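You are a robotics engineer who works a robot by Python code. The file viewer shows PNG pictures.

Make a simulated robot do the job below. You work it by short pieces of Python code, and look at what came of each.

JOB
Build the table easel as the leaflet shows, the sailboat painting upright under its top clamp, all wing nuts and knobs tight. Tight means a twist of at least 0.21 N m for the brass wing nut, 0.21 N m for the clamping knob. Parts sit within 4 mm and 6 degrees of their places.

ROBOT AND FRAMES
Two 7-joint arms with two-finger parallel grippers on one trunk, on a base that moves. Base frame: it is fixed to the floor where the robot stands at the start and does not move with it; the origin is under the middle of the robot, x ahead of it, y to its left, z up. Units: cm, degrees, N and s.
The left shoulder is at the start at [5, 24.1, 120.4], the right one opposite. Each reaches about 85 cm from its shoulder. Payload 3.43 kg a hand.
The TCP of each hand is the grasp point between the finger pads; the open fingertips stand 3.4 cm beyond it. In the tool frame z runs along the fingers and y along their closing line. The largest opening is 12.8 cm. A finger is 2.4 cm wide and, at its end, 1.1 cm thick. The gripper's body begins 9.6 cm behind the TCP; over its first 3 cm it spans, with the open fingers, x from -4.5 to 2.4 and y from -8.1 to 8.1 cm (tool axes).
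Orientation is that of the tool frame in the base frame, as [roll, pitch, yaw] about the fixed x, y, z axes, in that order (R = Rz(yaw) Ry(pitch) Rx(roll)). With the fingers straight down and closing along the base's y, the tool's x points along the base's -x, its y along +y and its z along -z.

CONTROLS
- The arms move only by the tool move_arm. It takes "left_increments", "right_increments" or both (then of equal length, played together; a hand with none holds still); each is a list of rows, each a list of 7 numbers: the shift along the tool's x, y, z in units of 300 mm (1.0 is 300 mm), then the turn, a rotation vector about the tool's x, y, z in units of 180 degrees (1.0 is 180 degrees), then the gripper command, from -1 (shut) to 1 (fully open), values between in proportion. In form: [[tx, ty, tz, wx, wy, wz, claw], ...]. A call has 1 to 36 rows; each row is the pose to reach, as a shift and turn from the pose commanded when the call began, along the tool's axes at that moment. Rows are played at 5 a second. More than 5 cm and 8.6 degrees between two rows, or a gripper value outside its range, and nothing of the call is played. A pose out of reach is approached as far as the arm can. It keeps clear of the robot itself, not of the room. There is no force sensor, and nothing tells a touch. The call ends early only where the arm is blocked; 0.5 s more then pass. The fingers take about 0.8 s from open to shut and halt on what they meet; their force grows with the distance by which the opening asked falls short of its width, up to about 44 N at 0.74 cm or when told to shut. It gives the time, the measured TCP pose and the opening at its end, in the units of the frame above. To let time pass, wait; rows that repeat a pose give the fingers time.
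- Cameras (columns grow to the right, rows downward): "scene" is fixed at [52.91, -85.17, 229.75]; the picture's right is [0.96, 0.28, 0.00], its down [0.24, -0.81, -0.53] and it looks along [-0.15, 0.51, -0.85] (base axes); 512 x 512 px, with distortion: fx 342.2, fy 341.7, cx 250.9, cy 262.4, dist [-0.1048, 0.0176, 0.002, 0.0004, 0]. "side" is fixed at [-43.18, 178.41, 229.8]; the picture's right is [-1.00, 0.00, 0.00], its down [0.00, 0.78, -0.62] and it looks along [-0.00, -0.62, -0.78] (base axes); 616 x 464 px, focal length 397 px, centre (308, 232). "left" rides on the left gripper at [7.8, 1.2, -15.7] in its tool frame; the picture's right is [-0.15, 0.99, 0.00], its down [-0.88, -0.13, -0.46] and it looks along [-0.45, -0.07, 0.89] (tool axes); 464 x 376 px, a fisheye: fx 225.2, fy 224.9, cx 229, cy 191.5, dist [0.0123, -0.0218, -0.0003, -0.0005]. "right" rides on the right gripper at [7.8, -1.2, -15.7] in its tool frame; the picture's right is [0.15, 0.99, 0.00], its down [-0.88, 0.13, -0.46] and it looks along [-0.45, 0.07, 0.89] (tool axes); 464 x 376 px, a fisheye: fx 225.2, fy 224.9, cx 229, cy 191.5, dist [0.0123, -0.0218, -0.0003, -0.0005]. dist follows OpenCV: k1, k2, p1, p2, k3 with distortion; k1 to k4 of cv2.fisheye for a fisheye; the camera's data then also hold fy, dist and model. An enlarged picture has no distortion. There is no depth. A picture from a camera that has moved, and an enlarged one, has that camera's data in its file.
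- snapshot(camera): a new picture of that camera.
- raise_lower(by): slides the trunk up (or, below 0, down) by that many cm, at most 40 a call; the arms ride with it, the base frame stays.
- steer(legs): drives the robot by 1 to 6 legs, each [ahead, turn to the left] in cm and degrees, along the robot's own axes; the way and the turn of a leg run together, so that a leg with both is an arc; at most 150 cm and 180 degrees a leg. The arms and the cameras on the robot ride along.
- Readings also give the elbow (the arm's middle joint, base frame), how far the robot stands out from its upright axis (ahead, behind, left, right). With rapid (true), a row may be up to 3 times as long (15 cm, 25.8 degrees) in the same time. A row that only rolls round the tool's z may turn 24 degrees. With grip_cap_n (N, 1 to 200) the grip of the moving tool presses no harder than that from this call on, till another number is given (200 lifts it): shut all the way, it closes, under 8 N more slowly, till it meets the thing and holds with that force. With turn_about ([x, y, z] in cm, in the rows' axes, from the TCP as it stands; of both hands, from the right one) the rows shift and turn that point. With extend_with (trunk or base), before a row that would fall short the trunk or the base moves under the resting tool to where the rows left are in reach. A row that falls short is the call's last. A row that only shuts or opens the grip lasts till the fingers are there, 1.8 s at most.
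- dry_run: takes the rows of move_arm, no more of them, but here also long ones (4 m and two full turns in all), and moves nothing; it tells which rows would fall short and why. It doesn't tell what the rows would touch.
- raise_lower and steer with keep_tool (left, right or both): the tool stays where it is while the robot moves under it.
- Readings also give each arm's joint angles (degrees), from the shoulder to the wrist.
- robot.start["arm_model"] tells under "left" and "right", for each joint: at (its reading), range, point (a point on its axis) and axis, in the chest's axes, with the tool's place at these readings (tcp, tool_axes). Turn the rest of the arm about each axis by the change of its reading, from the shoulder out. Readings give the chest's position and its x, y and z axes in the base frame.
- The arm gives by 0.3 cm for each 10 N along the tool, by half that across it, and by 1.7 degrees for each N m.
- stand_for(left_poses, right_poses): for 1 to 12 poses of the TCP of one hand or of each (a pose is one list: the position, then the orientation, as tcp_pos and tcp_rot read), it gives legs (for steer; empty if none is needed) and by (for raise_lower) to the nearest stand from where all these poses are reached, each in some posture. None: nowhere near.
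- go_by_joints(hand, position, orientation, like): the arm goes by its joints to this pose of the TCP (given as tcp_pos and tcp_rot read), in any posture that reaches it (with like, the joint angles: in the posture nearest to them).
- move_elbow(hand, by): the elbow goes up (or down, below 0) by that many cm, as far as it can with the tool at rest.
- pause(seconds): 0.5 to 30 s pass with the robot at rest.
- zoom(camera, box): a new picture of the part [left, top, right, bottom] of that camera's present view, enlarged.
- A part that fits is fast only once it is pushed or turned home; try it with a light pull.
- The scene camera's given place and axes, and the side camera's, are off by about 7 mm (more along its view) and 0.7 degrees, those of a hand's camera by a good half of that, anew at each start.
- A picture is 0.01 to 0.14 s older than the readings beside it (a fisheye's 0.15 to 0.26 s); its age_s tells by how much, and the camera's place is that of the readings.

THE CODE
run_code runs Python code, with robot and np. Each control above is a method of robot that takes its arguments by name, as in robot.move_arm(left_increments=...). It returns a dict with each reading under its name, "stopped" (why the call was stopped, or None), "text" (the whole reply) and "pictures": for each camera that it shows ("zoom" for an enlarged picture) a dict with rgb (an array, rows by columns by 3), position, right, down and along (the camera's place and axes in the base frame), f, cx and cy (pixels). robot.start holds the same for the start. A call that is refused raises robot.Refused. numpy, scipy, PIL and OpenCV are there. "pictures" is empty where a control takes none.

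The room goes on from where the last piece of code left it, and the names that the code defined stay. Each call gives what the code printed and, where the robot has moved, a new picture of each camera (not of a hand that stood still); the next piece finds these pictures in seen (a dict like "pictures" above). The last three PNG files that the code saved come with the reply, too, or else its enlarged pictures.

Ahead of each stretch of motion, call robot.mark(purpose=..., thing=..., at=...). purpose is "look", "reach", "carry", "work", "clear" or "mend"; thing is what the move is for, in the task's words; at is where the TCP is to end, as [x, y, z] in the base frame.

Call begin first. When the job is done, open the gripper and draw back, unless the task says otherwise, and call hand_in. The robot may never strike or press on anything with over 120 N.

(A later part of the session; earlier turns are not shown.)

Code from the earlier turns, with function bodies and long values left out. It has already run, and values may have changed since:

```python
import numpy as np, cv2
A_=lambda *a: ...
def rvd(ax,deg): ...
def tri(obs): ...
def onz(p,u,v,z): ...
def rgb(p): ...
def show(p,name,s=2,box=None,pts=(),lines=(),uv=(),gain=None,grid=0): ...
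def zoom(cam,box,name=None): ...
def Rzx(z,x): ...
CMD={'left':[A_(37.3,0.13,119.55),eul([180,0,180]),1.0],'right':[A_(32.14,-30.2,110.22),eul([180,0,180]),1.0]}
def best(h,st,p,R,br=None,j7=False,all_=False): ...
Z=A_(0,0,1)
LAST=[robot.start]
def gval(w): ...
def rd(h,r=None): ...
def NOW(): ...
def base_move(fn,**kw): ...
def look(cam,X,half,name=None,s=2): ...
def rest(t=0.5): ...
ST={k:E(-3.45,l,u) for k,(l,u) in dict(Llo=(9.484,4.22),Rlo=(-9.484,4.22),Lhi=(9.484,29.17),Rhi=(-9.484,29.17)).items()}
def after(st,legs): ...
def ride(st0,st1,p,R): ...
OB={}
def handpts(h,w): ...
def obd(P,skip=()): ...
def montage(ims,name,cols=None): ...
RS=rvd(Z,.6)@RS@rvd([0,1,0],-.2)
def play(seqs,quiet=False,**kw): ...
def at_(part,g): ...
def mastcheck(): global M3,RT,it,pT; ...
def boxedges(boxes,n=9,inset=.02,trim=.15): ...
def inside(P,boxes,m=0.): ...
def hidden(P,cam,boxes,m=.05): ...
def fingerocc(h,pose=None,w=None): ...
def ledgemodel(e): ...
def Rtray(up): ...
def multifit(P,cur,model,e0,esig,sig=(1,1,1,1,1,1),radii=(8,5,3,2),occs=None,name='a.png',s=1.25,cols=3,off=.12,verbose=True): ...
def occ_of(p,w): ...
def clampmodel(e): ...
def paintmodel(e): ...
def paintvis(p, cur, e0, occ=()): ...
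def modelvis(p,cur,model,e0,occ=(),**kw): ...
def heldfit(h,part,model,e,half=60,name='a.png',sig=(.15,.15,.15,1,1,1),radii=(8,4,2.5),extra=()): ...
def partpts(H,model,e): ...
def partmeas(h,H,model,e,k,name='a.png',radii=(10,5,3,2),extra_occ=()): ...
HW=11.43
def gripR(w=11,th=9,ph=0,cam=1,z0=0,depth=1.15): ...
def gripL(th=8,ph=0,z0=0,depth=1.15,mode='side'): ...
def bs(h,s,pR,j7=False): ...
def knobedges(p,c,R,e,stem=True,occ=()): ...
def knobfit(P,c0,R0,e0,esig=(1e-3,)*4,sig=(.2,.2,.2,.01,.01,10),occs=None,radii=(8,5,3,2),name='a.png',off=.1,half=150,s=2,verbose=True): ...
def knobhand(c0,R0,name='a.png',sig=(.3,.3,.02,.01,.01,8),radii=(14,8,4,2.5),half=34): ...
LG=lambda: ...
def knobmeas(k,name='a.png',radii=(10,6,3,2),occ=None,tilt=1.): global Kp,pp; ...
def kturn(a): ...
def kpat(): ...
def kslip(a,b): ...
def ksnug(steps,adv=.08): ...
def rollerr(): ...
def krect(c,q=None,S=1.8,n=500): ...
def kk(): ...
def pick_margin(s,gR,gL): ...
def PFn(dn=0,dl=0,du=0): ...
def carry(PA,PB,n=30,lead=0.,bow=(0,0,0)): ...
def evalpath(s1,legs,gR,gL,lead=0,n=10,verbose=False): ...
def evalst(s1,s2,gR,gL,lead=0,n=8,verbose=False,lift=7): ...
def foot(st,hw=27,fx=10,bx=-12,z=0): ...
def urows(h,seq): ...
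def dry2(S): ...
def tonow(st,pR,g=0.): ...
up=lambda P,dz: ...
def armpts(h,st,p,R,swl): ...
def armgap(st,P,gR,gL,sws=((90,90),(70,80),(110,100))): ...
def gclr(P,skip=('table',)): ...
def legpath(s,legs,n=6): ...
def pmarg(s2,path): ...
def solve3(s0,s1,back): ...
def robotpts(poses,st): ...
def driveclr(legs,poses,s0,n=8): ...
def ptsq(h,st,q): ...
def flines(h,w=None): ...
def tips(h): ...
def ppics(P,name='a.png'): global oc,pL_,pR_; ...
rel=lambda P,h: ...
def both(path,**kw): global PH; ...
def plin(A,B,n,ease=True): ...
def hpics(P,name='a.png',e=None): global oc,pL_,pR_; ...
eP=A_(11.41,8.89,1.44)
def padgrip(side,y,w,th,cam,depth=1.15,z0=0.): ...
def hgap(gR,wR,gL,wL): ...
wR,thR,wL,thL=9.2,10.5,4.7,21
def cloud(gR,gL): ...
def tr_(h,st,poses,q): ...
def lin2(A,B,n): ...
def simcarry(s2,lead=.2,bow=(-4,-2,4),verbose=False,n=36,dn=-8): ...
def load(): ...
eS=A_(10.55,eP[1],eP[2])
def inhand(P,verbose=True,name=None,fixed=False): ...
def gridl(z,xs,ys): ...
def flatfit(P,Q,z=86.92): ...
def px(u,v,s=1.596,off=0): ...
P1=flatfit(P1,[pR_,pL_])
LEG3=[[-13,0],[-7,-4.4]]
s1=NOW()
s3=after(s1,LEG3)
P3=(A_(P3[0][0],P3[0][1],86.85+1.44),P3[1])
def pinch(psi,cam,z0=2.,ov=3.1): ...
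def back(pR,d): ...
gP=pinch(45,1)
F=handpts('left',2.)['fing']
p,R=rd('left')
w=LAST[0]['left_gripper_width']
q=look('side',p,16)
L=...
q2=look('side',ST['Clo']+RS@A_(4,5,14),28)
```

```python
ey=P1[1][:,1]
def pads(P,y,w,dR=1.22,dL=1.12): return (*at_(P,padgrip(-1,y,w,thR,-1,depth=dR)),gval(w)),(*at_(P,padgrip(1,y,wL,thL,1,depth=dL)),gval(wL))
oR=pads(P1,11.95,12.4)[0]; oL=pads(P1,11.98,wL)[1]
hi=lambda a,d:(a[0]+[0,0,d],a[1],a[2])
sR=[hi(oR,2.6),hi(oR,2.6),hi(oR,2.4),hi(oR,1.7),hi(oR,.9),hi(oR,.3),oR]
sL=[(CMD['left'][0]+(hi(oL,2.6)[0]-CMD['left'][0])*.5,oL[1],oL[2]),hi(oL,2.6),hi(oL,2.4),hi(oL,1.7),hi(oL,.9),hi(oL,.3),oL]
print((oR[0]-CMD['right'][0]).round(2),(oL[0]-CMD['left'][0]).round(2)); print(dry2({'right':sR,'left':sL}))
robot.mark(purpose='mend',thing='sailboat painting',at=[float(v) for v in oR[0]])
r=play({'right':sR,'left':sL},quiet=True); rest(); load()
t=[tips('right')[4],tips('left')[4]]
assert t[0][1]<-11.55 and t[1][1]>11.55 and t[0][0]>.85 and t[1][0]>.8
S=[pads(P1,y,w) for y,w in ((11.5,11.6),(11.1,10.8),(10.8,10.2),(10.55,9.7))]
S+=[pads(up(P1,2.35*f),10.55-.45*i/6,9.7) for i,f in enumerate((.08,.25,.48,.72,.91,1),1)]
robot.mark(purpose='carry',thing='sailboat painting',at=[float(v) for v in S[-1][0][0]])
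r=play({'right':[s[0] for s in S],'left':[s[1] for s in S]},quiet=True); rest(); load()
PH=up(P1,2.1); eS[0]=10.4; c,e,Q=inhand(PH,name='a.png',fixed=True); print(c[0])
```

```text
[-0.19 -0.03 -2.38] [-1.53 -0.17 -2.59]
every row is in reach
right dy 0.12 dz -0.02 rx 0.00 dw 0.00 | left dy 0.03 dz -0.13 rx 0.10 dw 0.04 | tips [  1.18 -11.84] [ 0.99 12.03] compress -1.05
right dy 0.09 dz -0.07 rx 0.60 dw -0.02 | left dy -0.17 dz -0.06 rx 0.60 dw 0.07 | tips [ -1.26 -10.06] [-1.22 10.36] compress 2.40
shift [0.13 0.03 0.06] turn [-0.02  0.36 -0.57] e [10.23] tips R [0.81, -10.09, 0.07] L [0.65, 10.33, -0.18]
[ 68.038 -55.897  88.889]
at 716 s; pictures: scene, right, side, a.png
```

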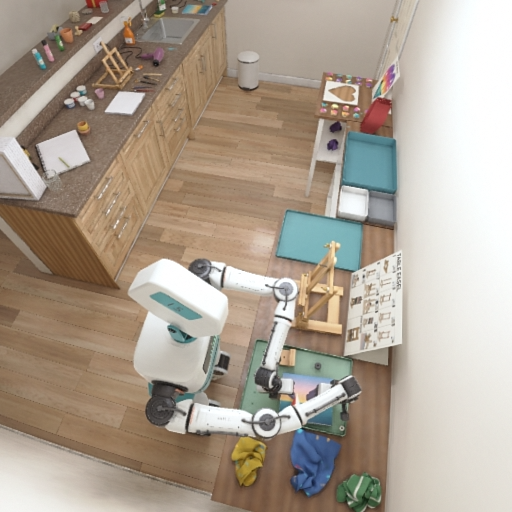

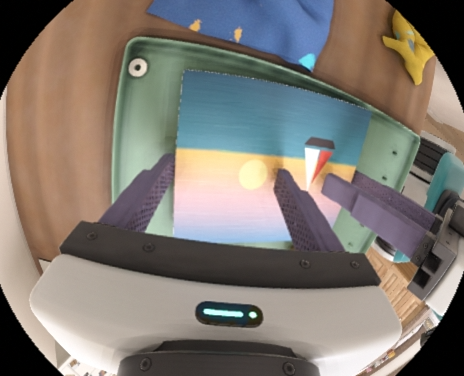

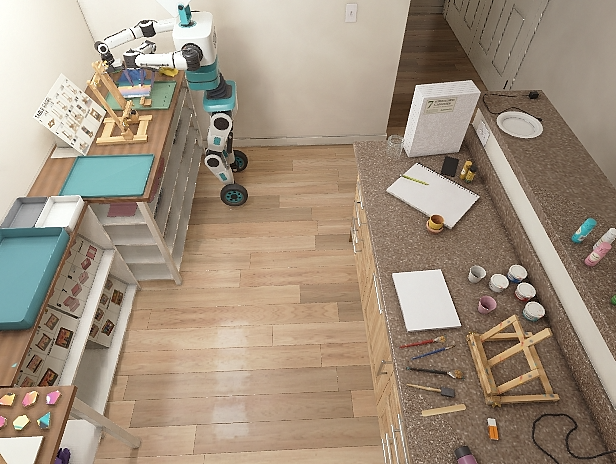

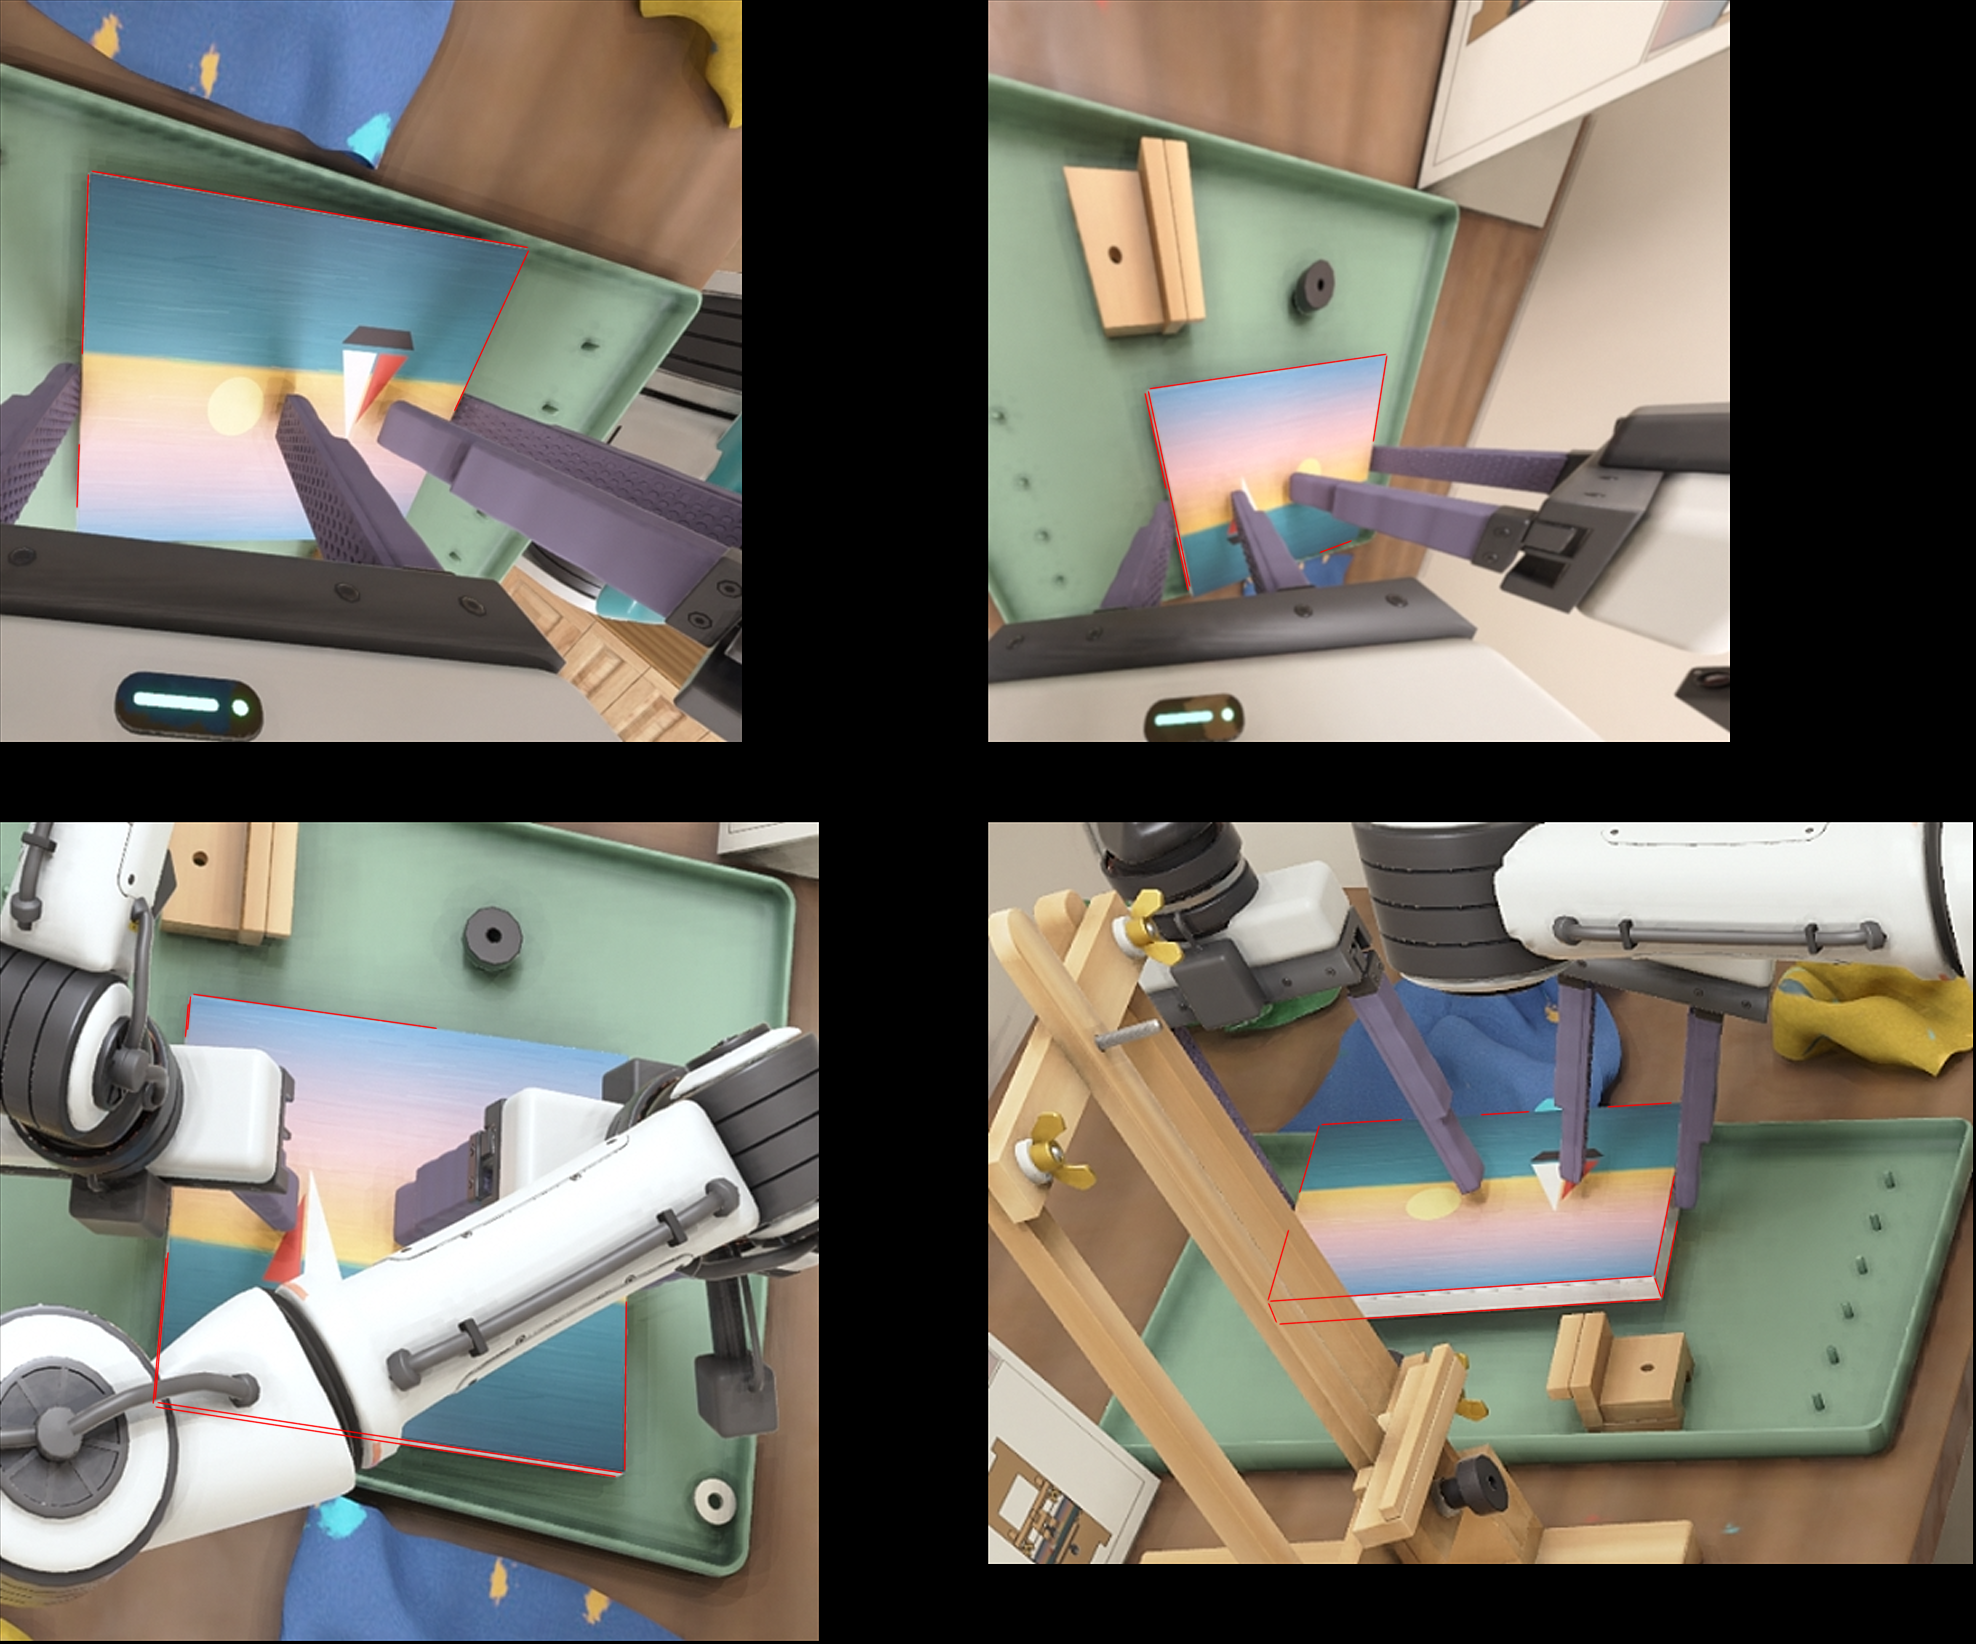

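```python
s1=NOW(); PH=c
robot.mark(purpose='carry',thing='sailboat painting',at=[float(v) for v in ride(s1,after(s1,LEG3),*CMD['right'][:2])[0]])
base_move(robot.steer,legs=LEG3); rest(); s3=NOW(); PH=ride(s1,s3,*PH); P1o=P1; P1=ride(s1,s3,*P1); load()
c,e,Q=inhand(PH,name='a.png',fixed=True); print(c[0],s3)
```

```text
None [-2.84, -56.33, 1.0] [-3.23, -56.13, 120.68] [66.5, 28.0, 29.4, 29.2]
right dy -0.03 dz 0.00 rx 0.40 dw 0.02 | left dy -0.02 dz -0.04 rx -0.00 dw 0.03 | tips [ -1.23 -10.38] [-1.61 10.07] compress 2.37
shift [-0.27  0.14  0.55] turn [ 2.99  1.91 -0.4 ] e [10.48] tips R [1.2, -10.56, 0.05] L [0.49, 9.86, -1.02]
[ 47.756 -60.911  89.158] (-3.28, -56.14, 1.0, 120.66)
at 719 s; pictures: scene, right, left, side, a.png
```

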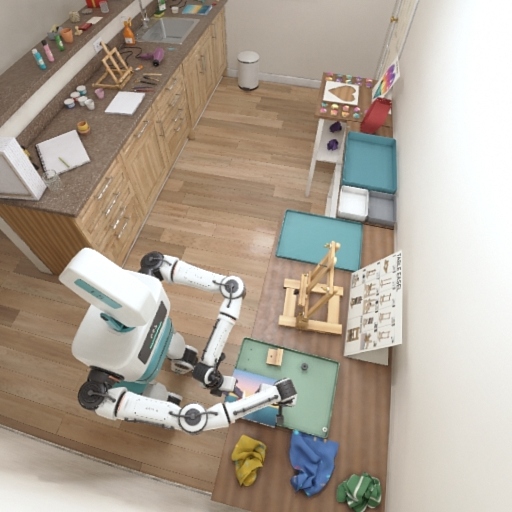

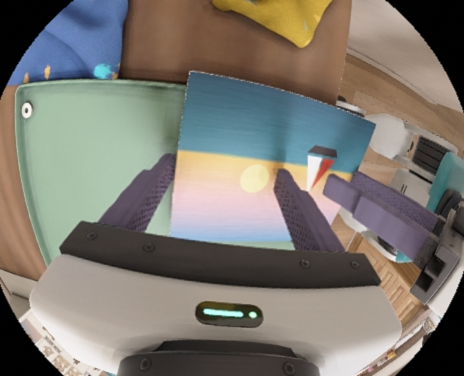

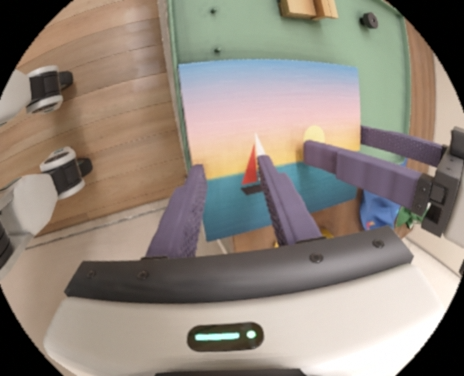

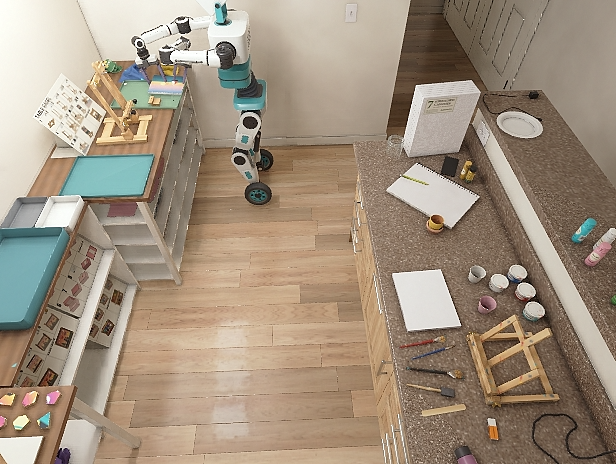

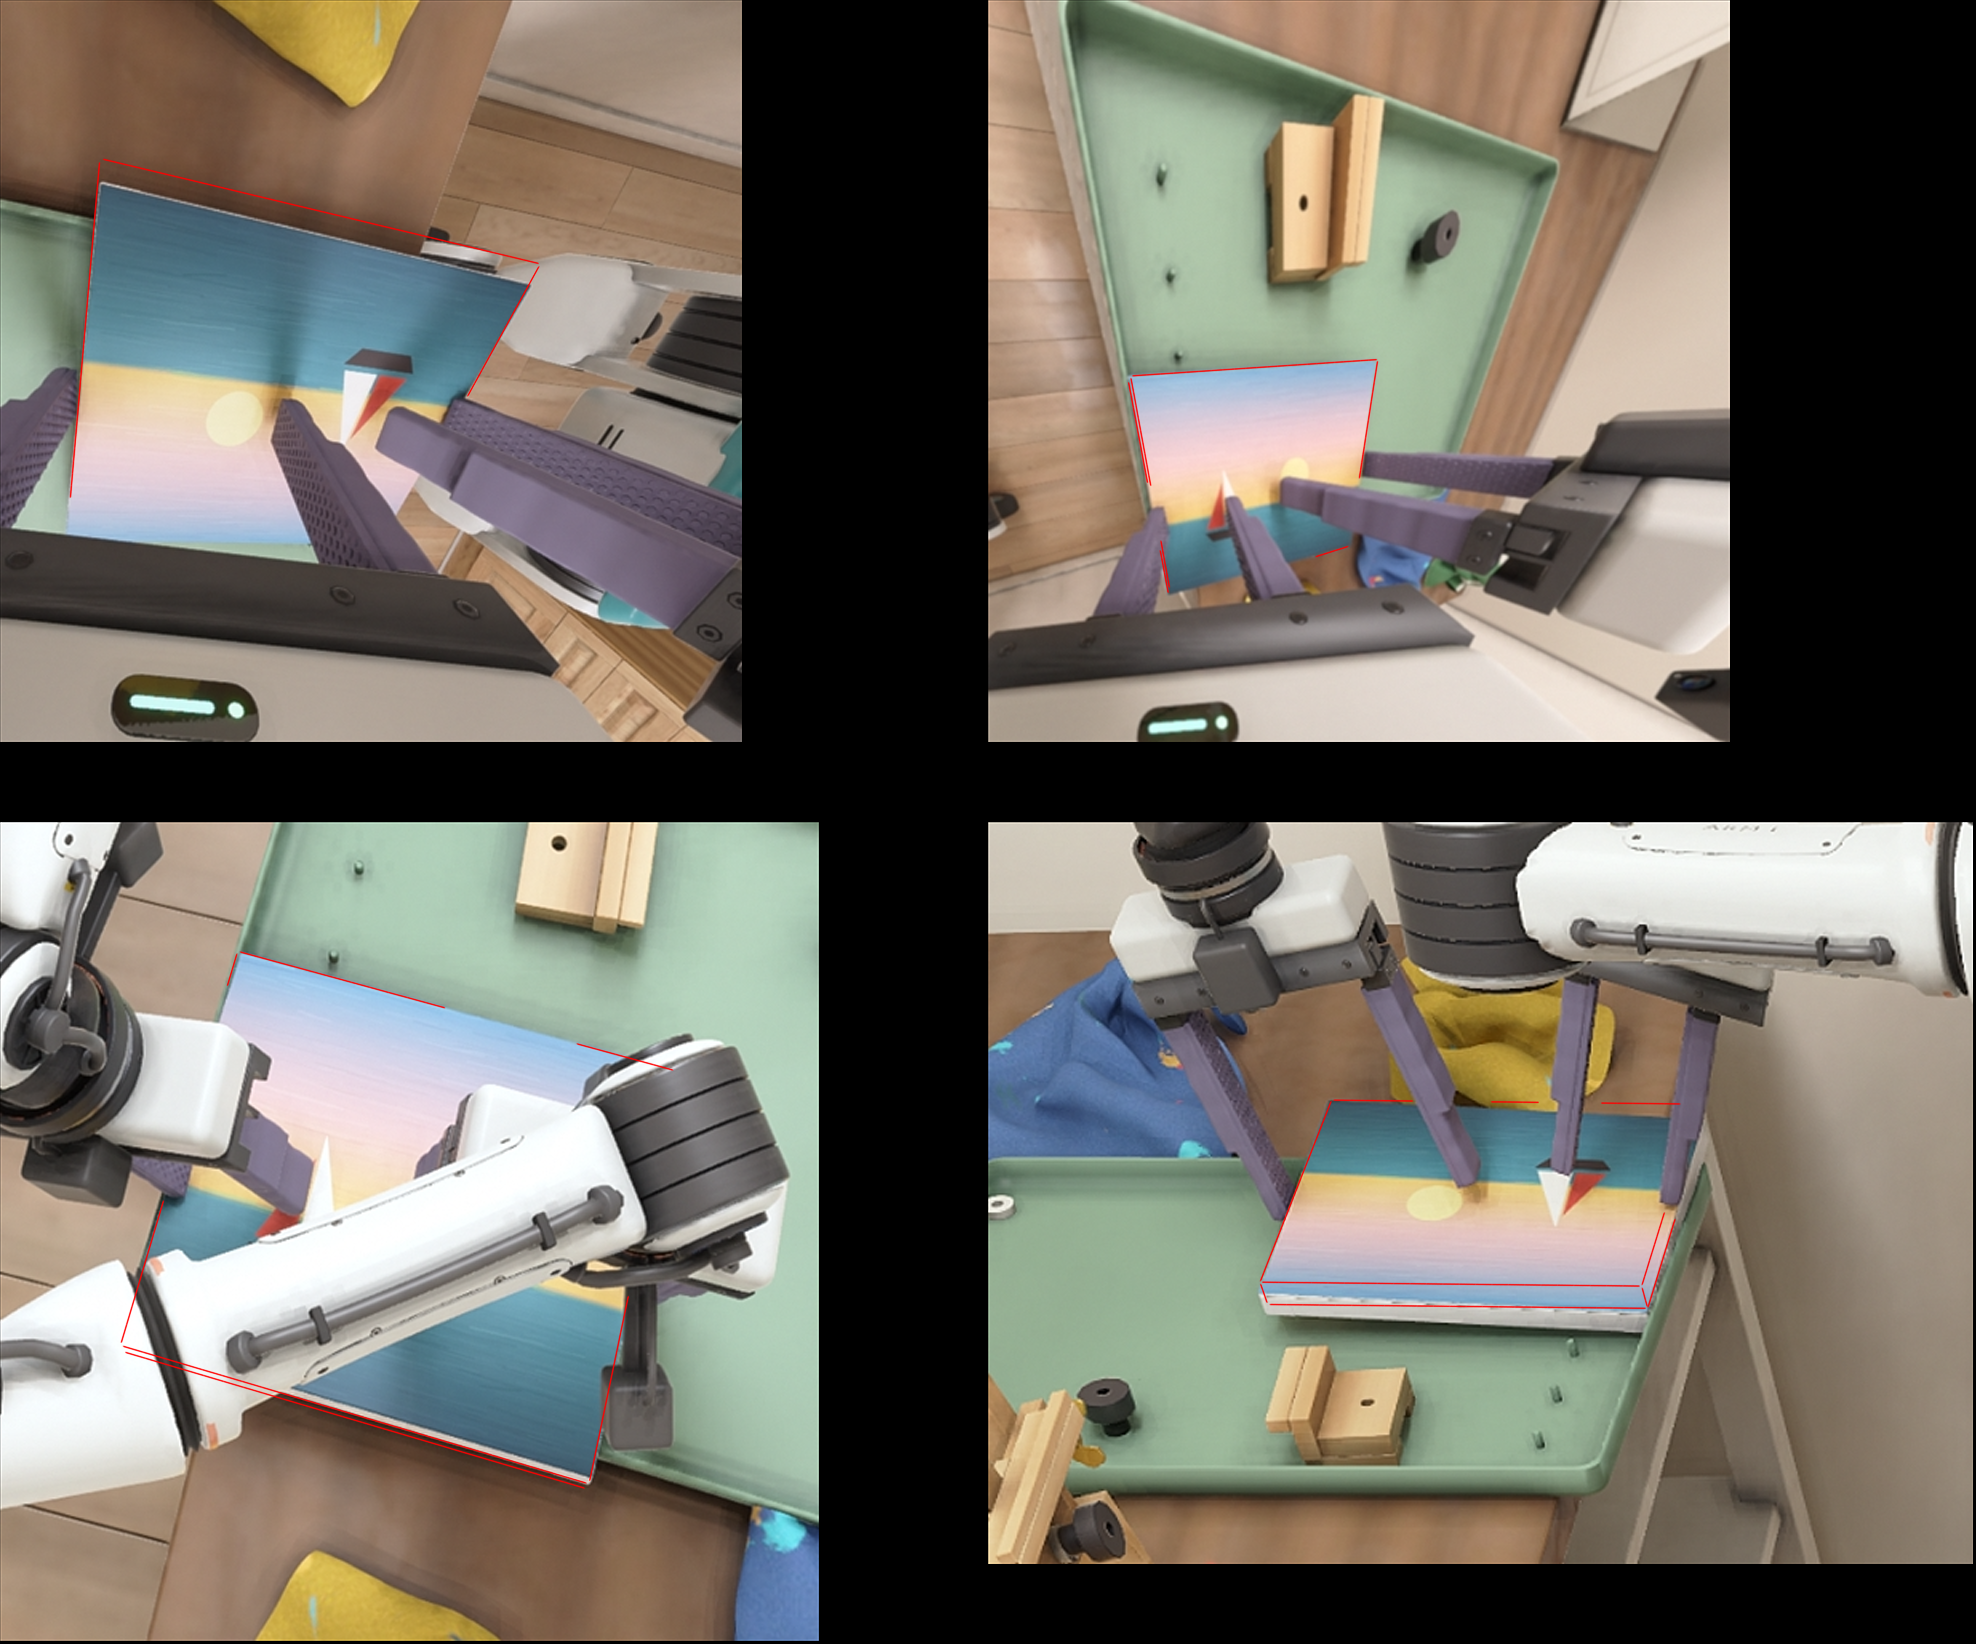

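```python
TS=zoom('scene',[220,330,345,445]); TD=zoom('side',[105,62,195,120]); ql=look('left',PH[0]+PH[1]@A_(0,10,6),55); qr=look('right',PH[0]+PH[1]@A_(0,4,-8),70)
show(TS,'a.png',3); show(TD,'b.png',3); montage([show(ql,None,2.1),show(qr,None,2.1)],'c.png'); print(rgb(TS).shape,rgb(TD).shape)
```

```text
(512, 512, 3) (464, 616, 3)
at 719 s; pictures: a.png, b.png, c.png
```

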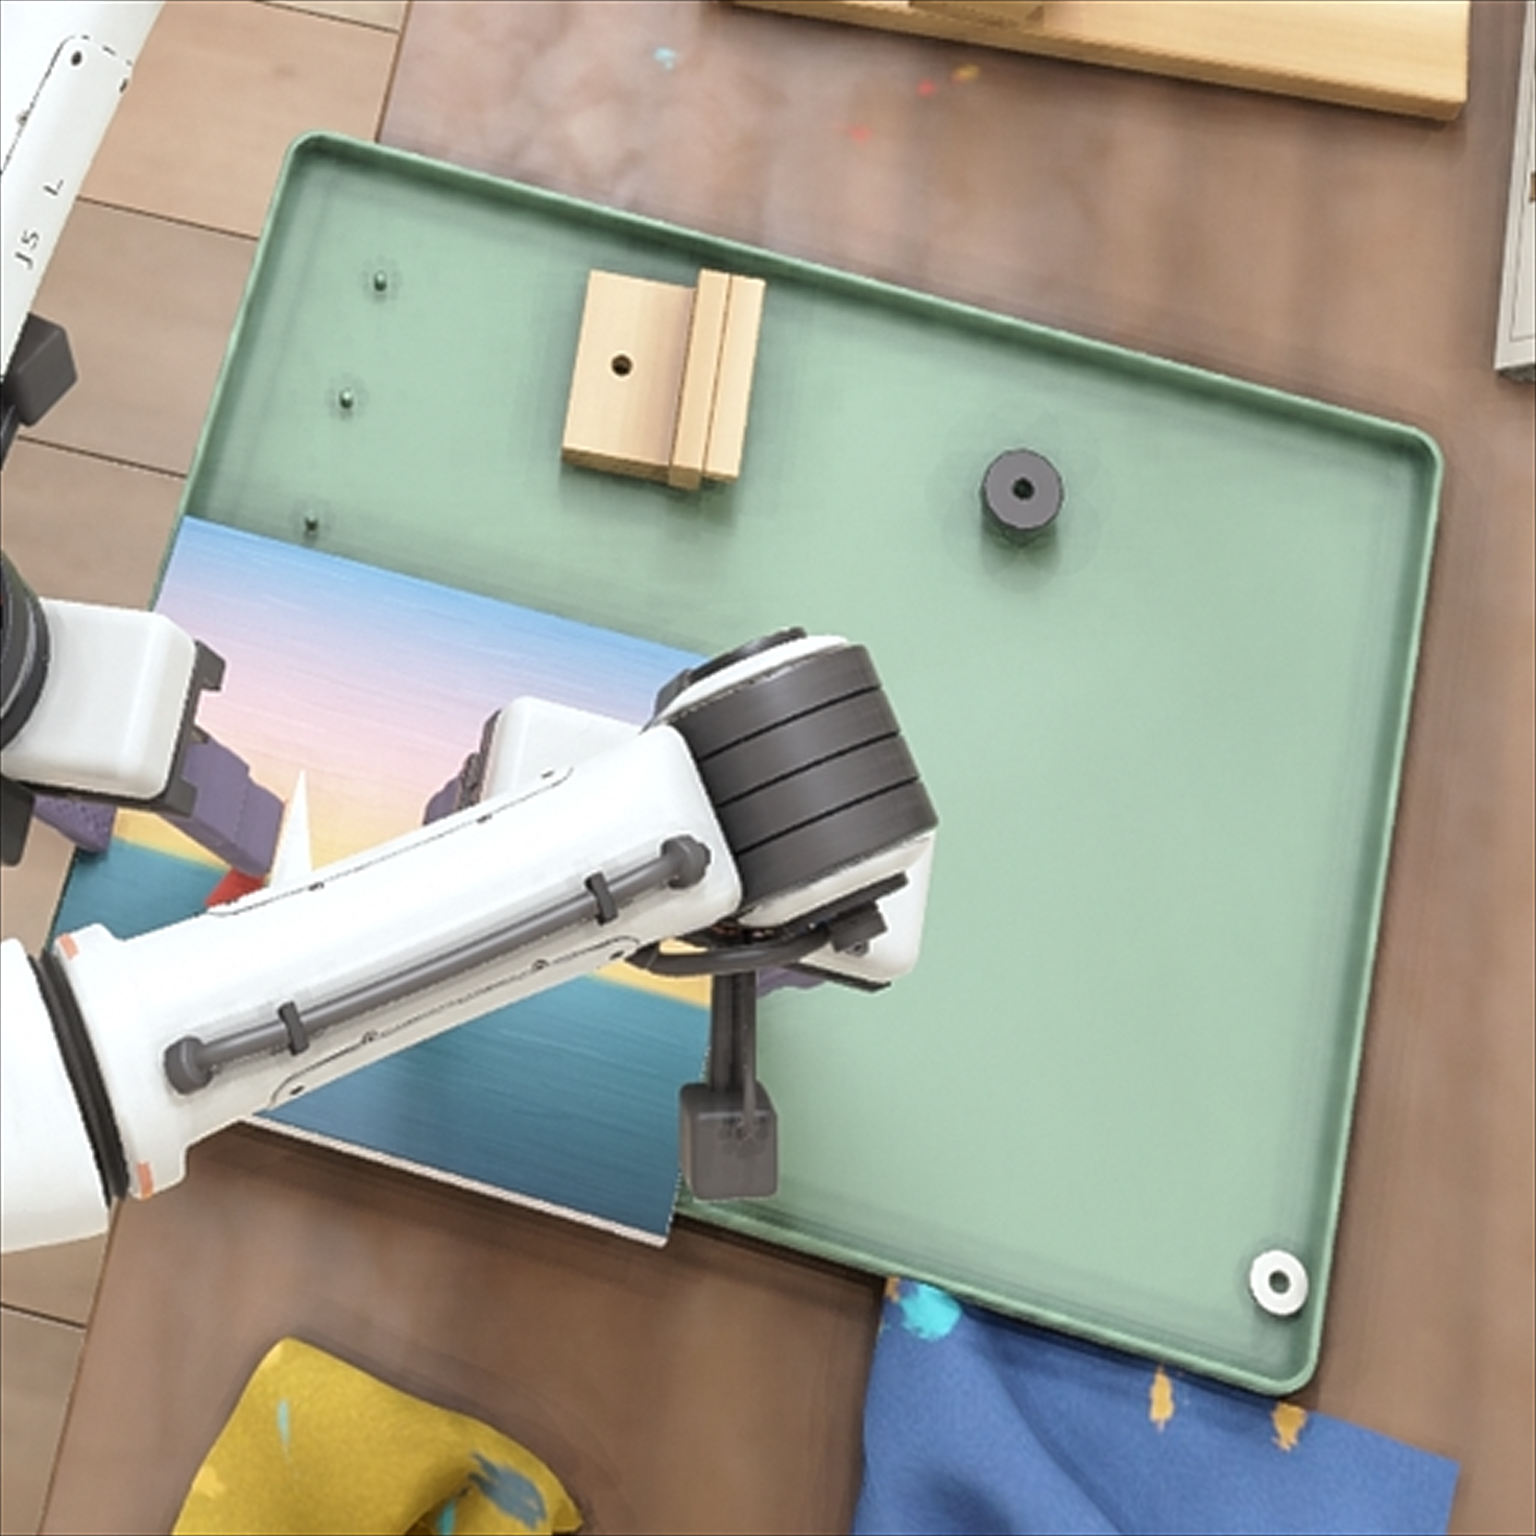

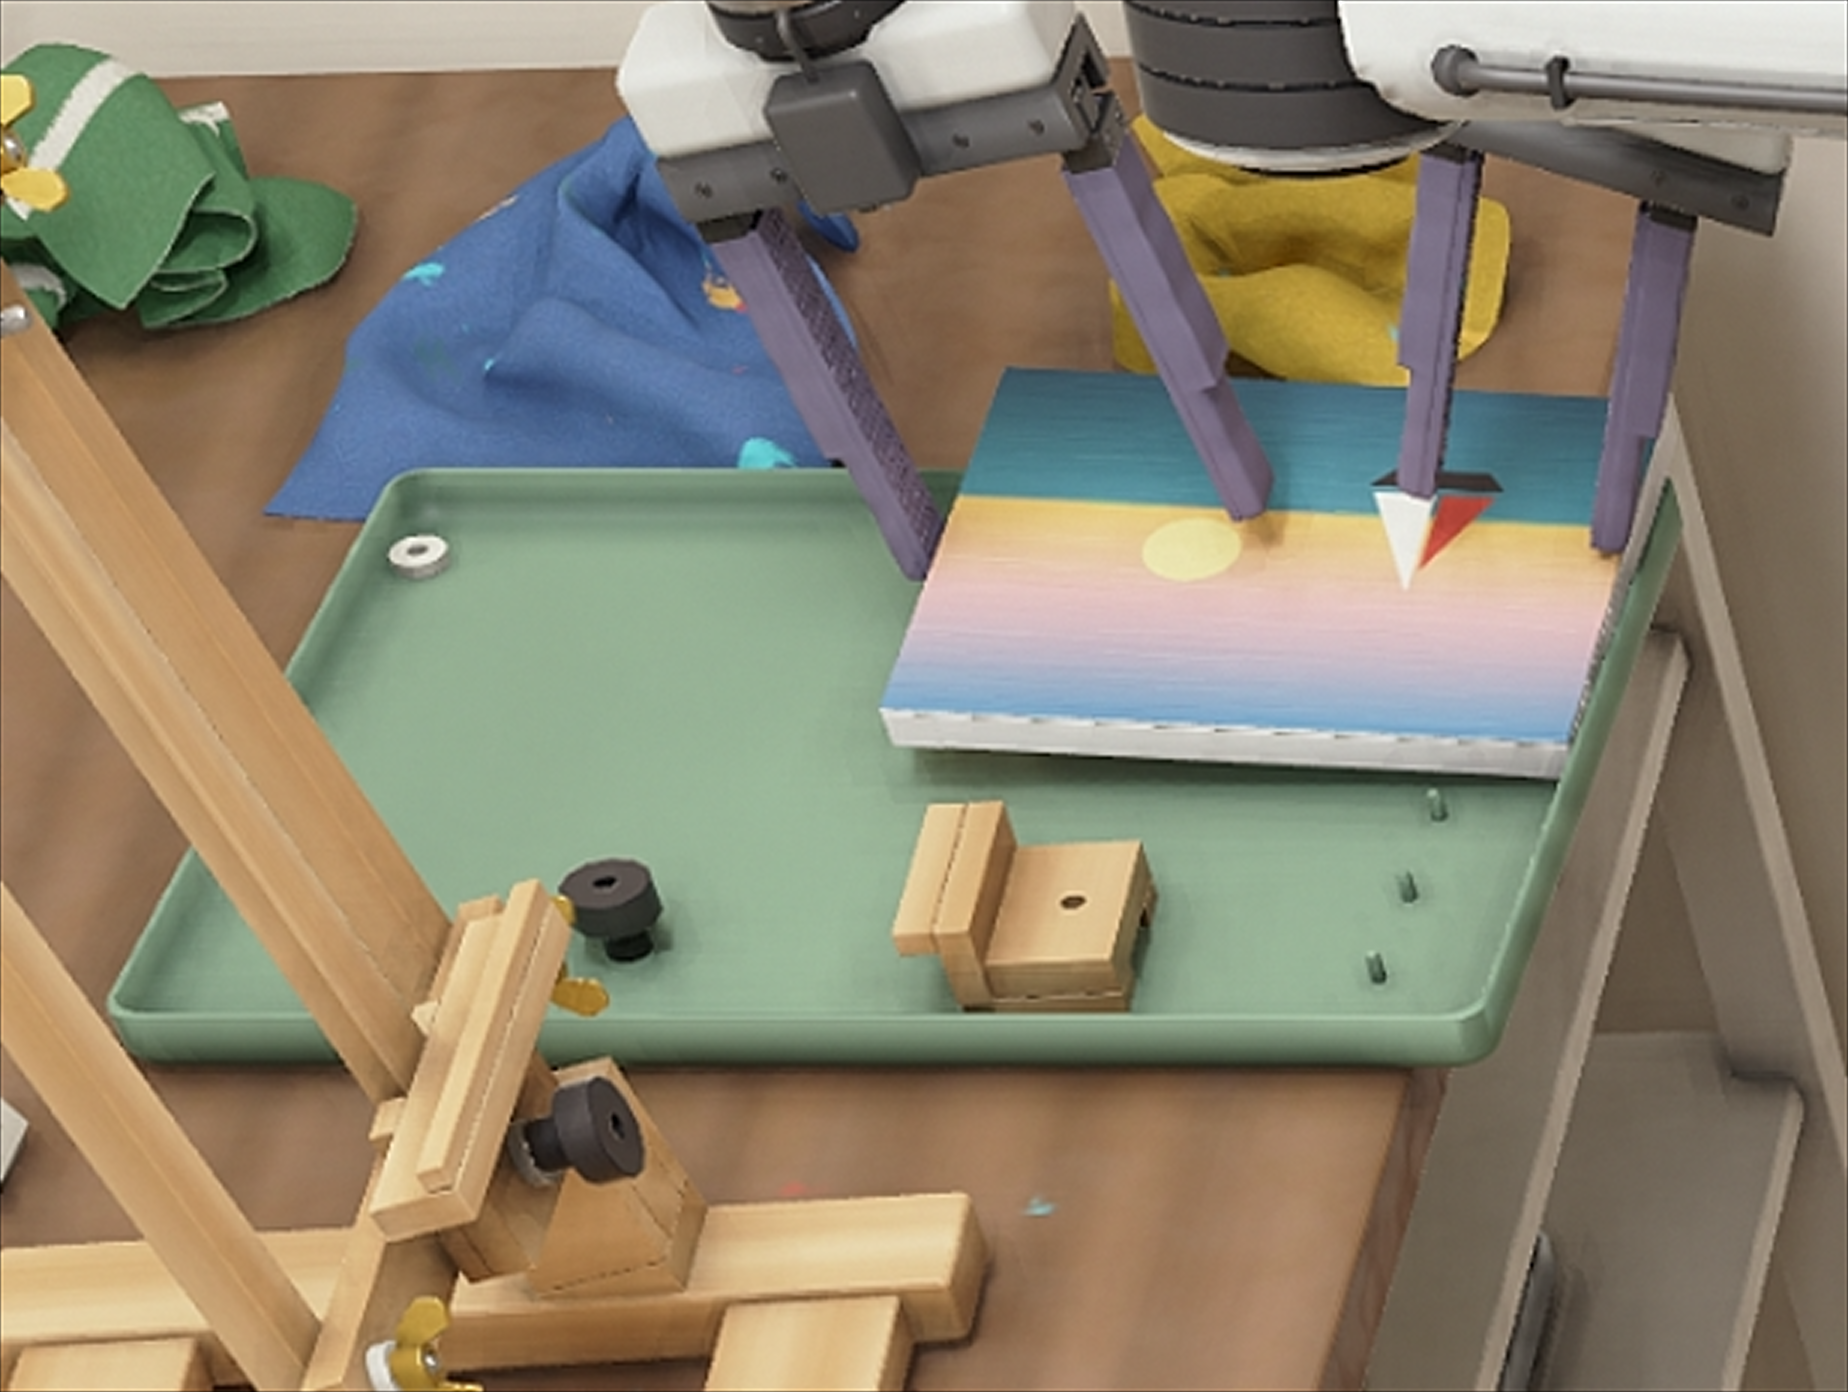

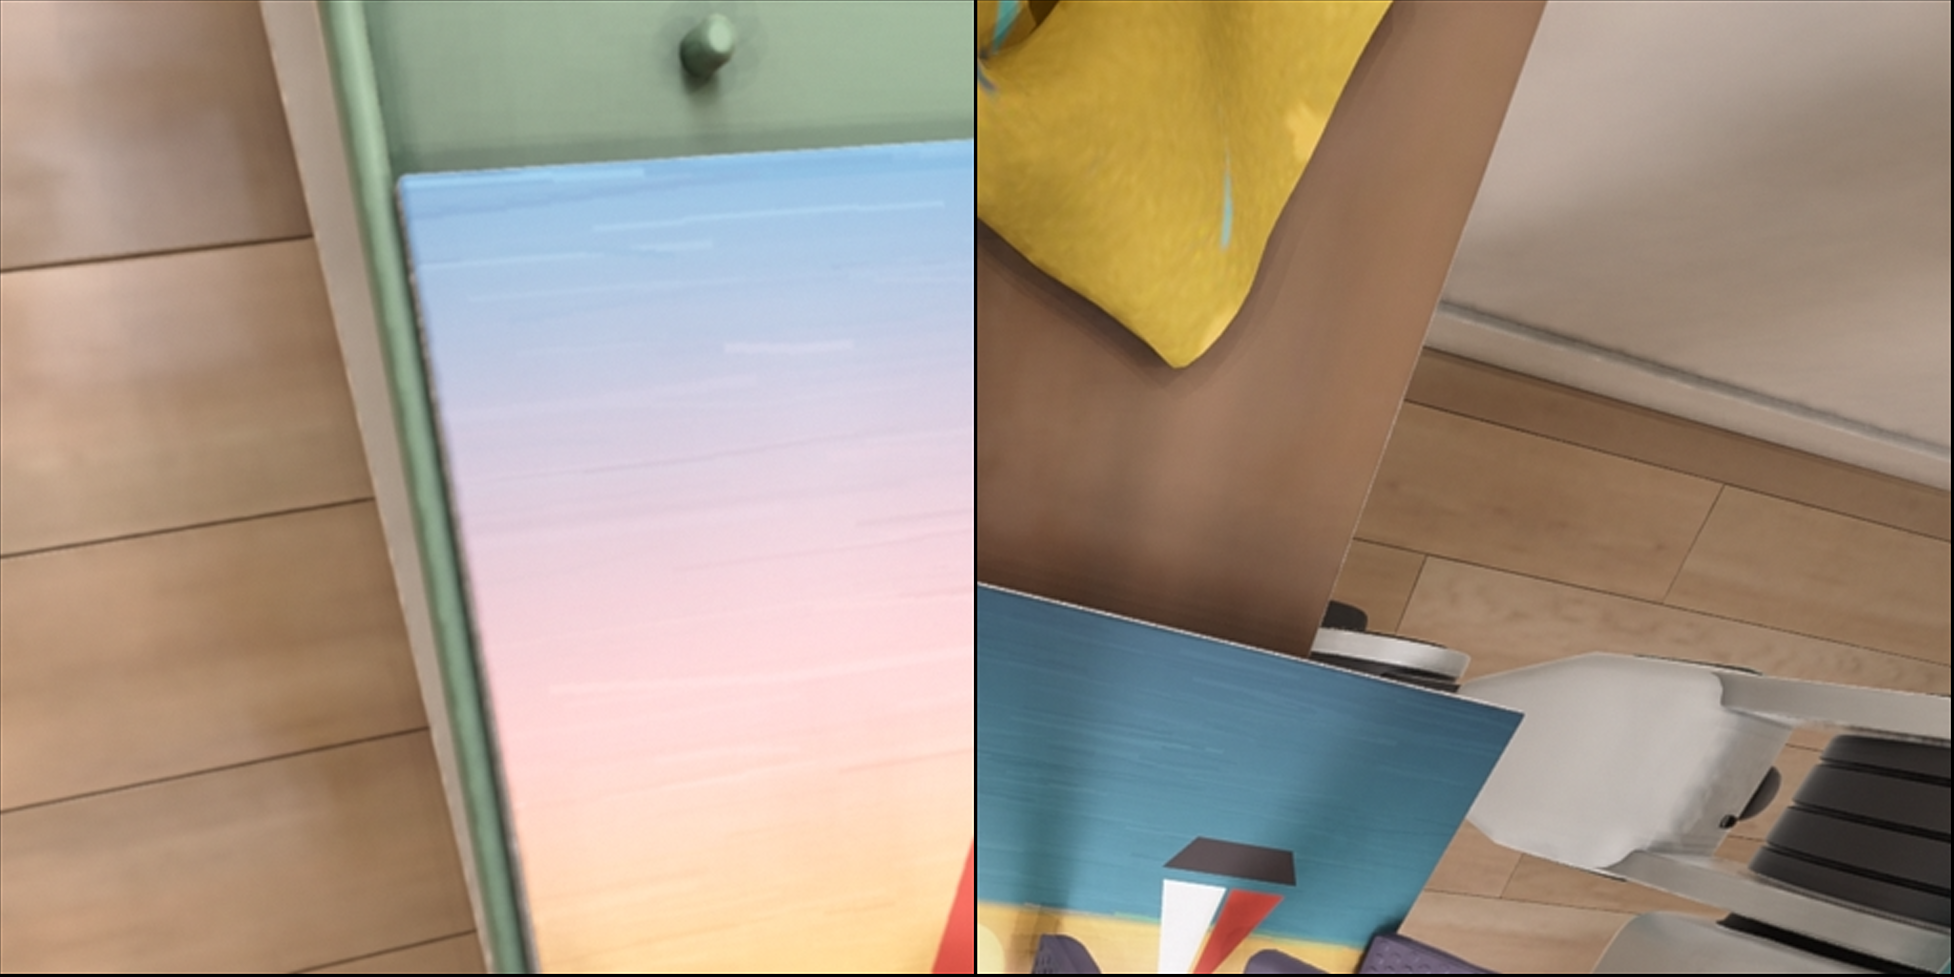

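```python
s3_=lambda u,v:(u/3,v/3)
cor={'TL':((186,516),(1568,743)),'BR':((668,1238),(1003,368))}
for k,(a,b) in cor.items(): print(k,tri([(TS,*s3_(*a)),(TD,*s3_(*b))]))
print('pin1',tri([(TS,*s3_(380,279)),(TD,*s3_(1373,956))])[0],'pin3',tri([(TS,*s3_(311,521)),(TD,*s3_(1435,793))])[0],'w6',tri([(TS,*s3_(1279,1281)),(TD,*s3_(418,550))])[0],'k2',tri([(TS,*s3_(1022,488)),(TD,*s3_(606,881))])[0],'clamp hole',tri([(TS,*s3_(621,365)),(TD,*s3_(1072,902))])[0])
print('tray corners',[onz(TS,*s3_(*a),86.85).round(1) for a in [(300,135),(1432,438),(1300,1385)]],'near rim',onz(TS,*s3_(185,490),86.85).round(1))
G=(A_(47.9,-61.3,88.3),rvd(A_(0,1,0),-2.5)@rvd(A_(1,0,0),-2.5)@rvd(Z,-2)@PH[1])
c,e,Q=inhand(G,fixed=True); eS[0]=e[0]; c,e,Q=inhand(c,name='a.png',fixed=True); PH=c
print([(c[0]+c[1]@A_(1.44,a*e[0],b*eP[1])).round(2) for a in (1,-1) for b in (1,-1)])
```

```text
TL (array([ 37.268, -51.801,  87.169]), [array([-0.5,  0. ]), array([-0.4,  0.1])])
BR (array([ 58.368, -69.458,  89.791]), [array([ 0., -0.]), array([ 0., -0.])])
pin1 [ 41.456 -41.718  86.206] pin3 [ 41.407 -50.57   86.213] w6 [ 77.427 -65.056  86.025] k2 [ 64.816 -43.322  87.838] clamp hole [ 50.533 -42.763  87.434]
tray corners [array([ 37.3, -37.6,  86.8]), array([ 78.4, -37.5,  86.8]), array([ 78.4, -67.9,  86.8])] near rim [ 37.  -50.9  86.8]
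shift [-0.28  0.11  0.65] turn [ 1.41  1.48 -0.23] e [10.64] tips R [1.01, -10.53, -0.12] L [-0.46, 9.84, -1.42]
shift [-0. -0.  0.] turn [-0.    0.05 -0.02] e [10.63] tips R [1.02, -10.53, -0.13] L [-0.46, 9.84, -1.42]
[array([ 37.28, -51.87,  85.81]), array([ 37.19, -69.6 ,  87.16]), array([ 58.51, -51.88,  87.05]), array([ 58.42, -69.61,  88.4 ])]
at 719 s; pictures: a.png
```

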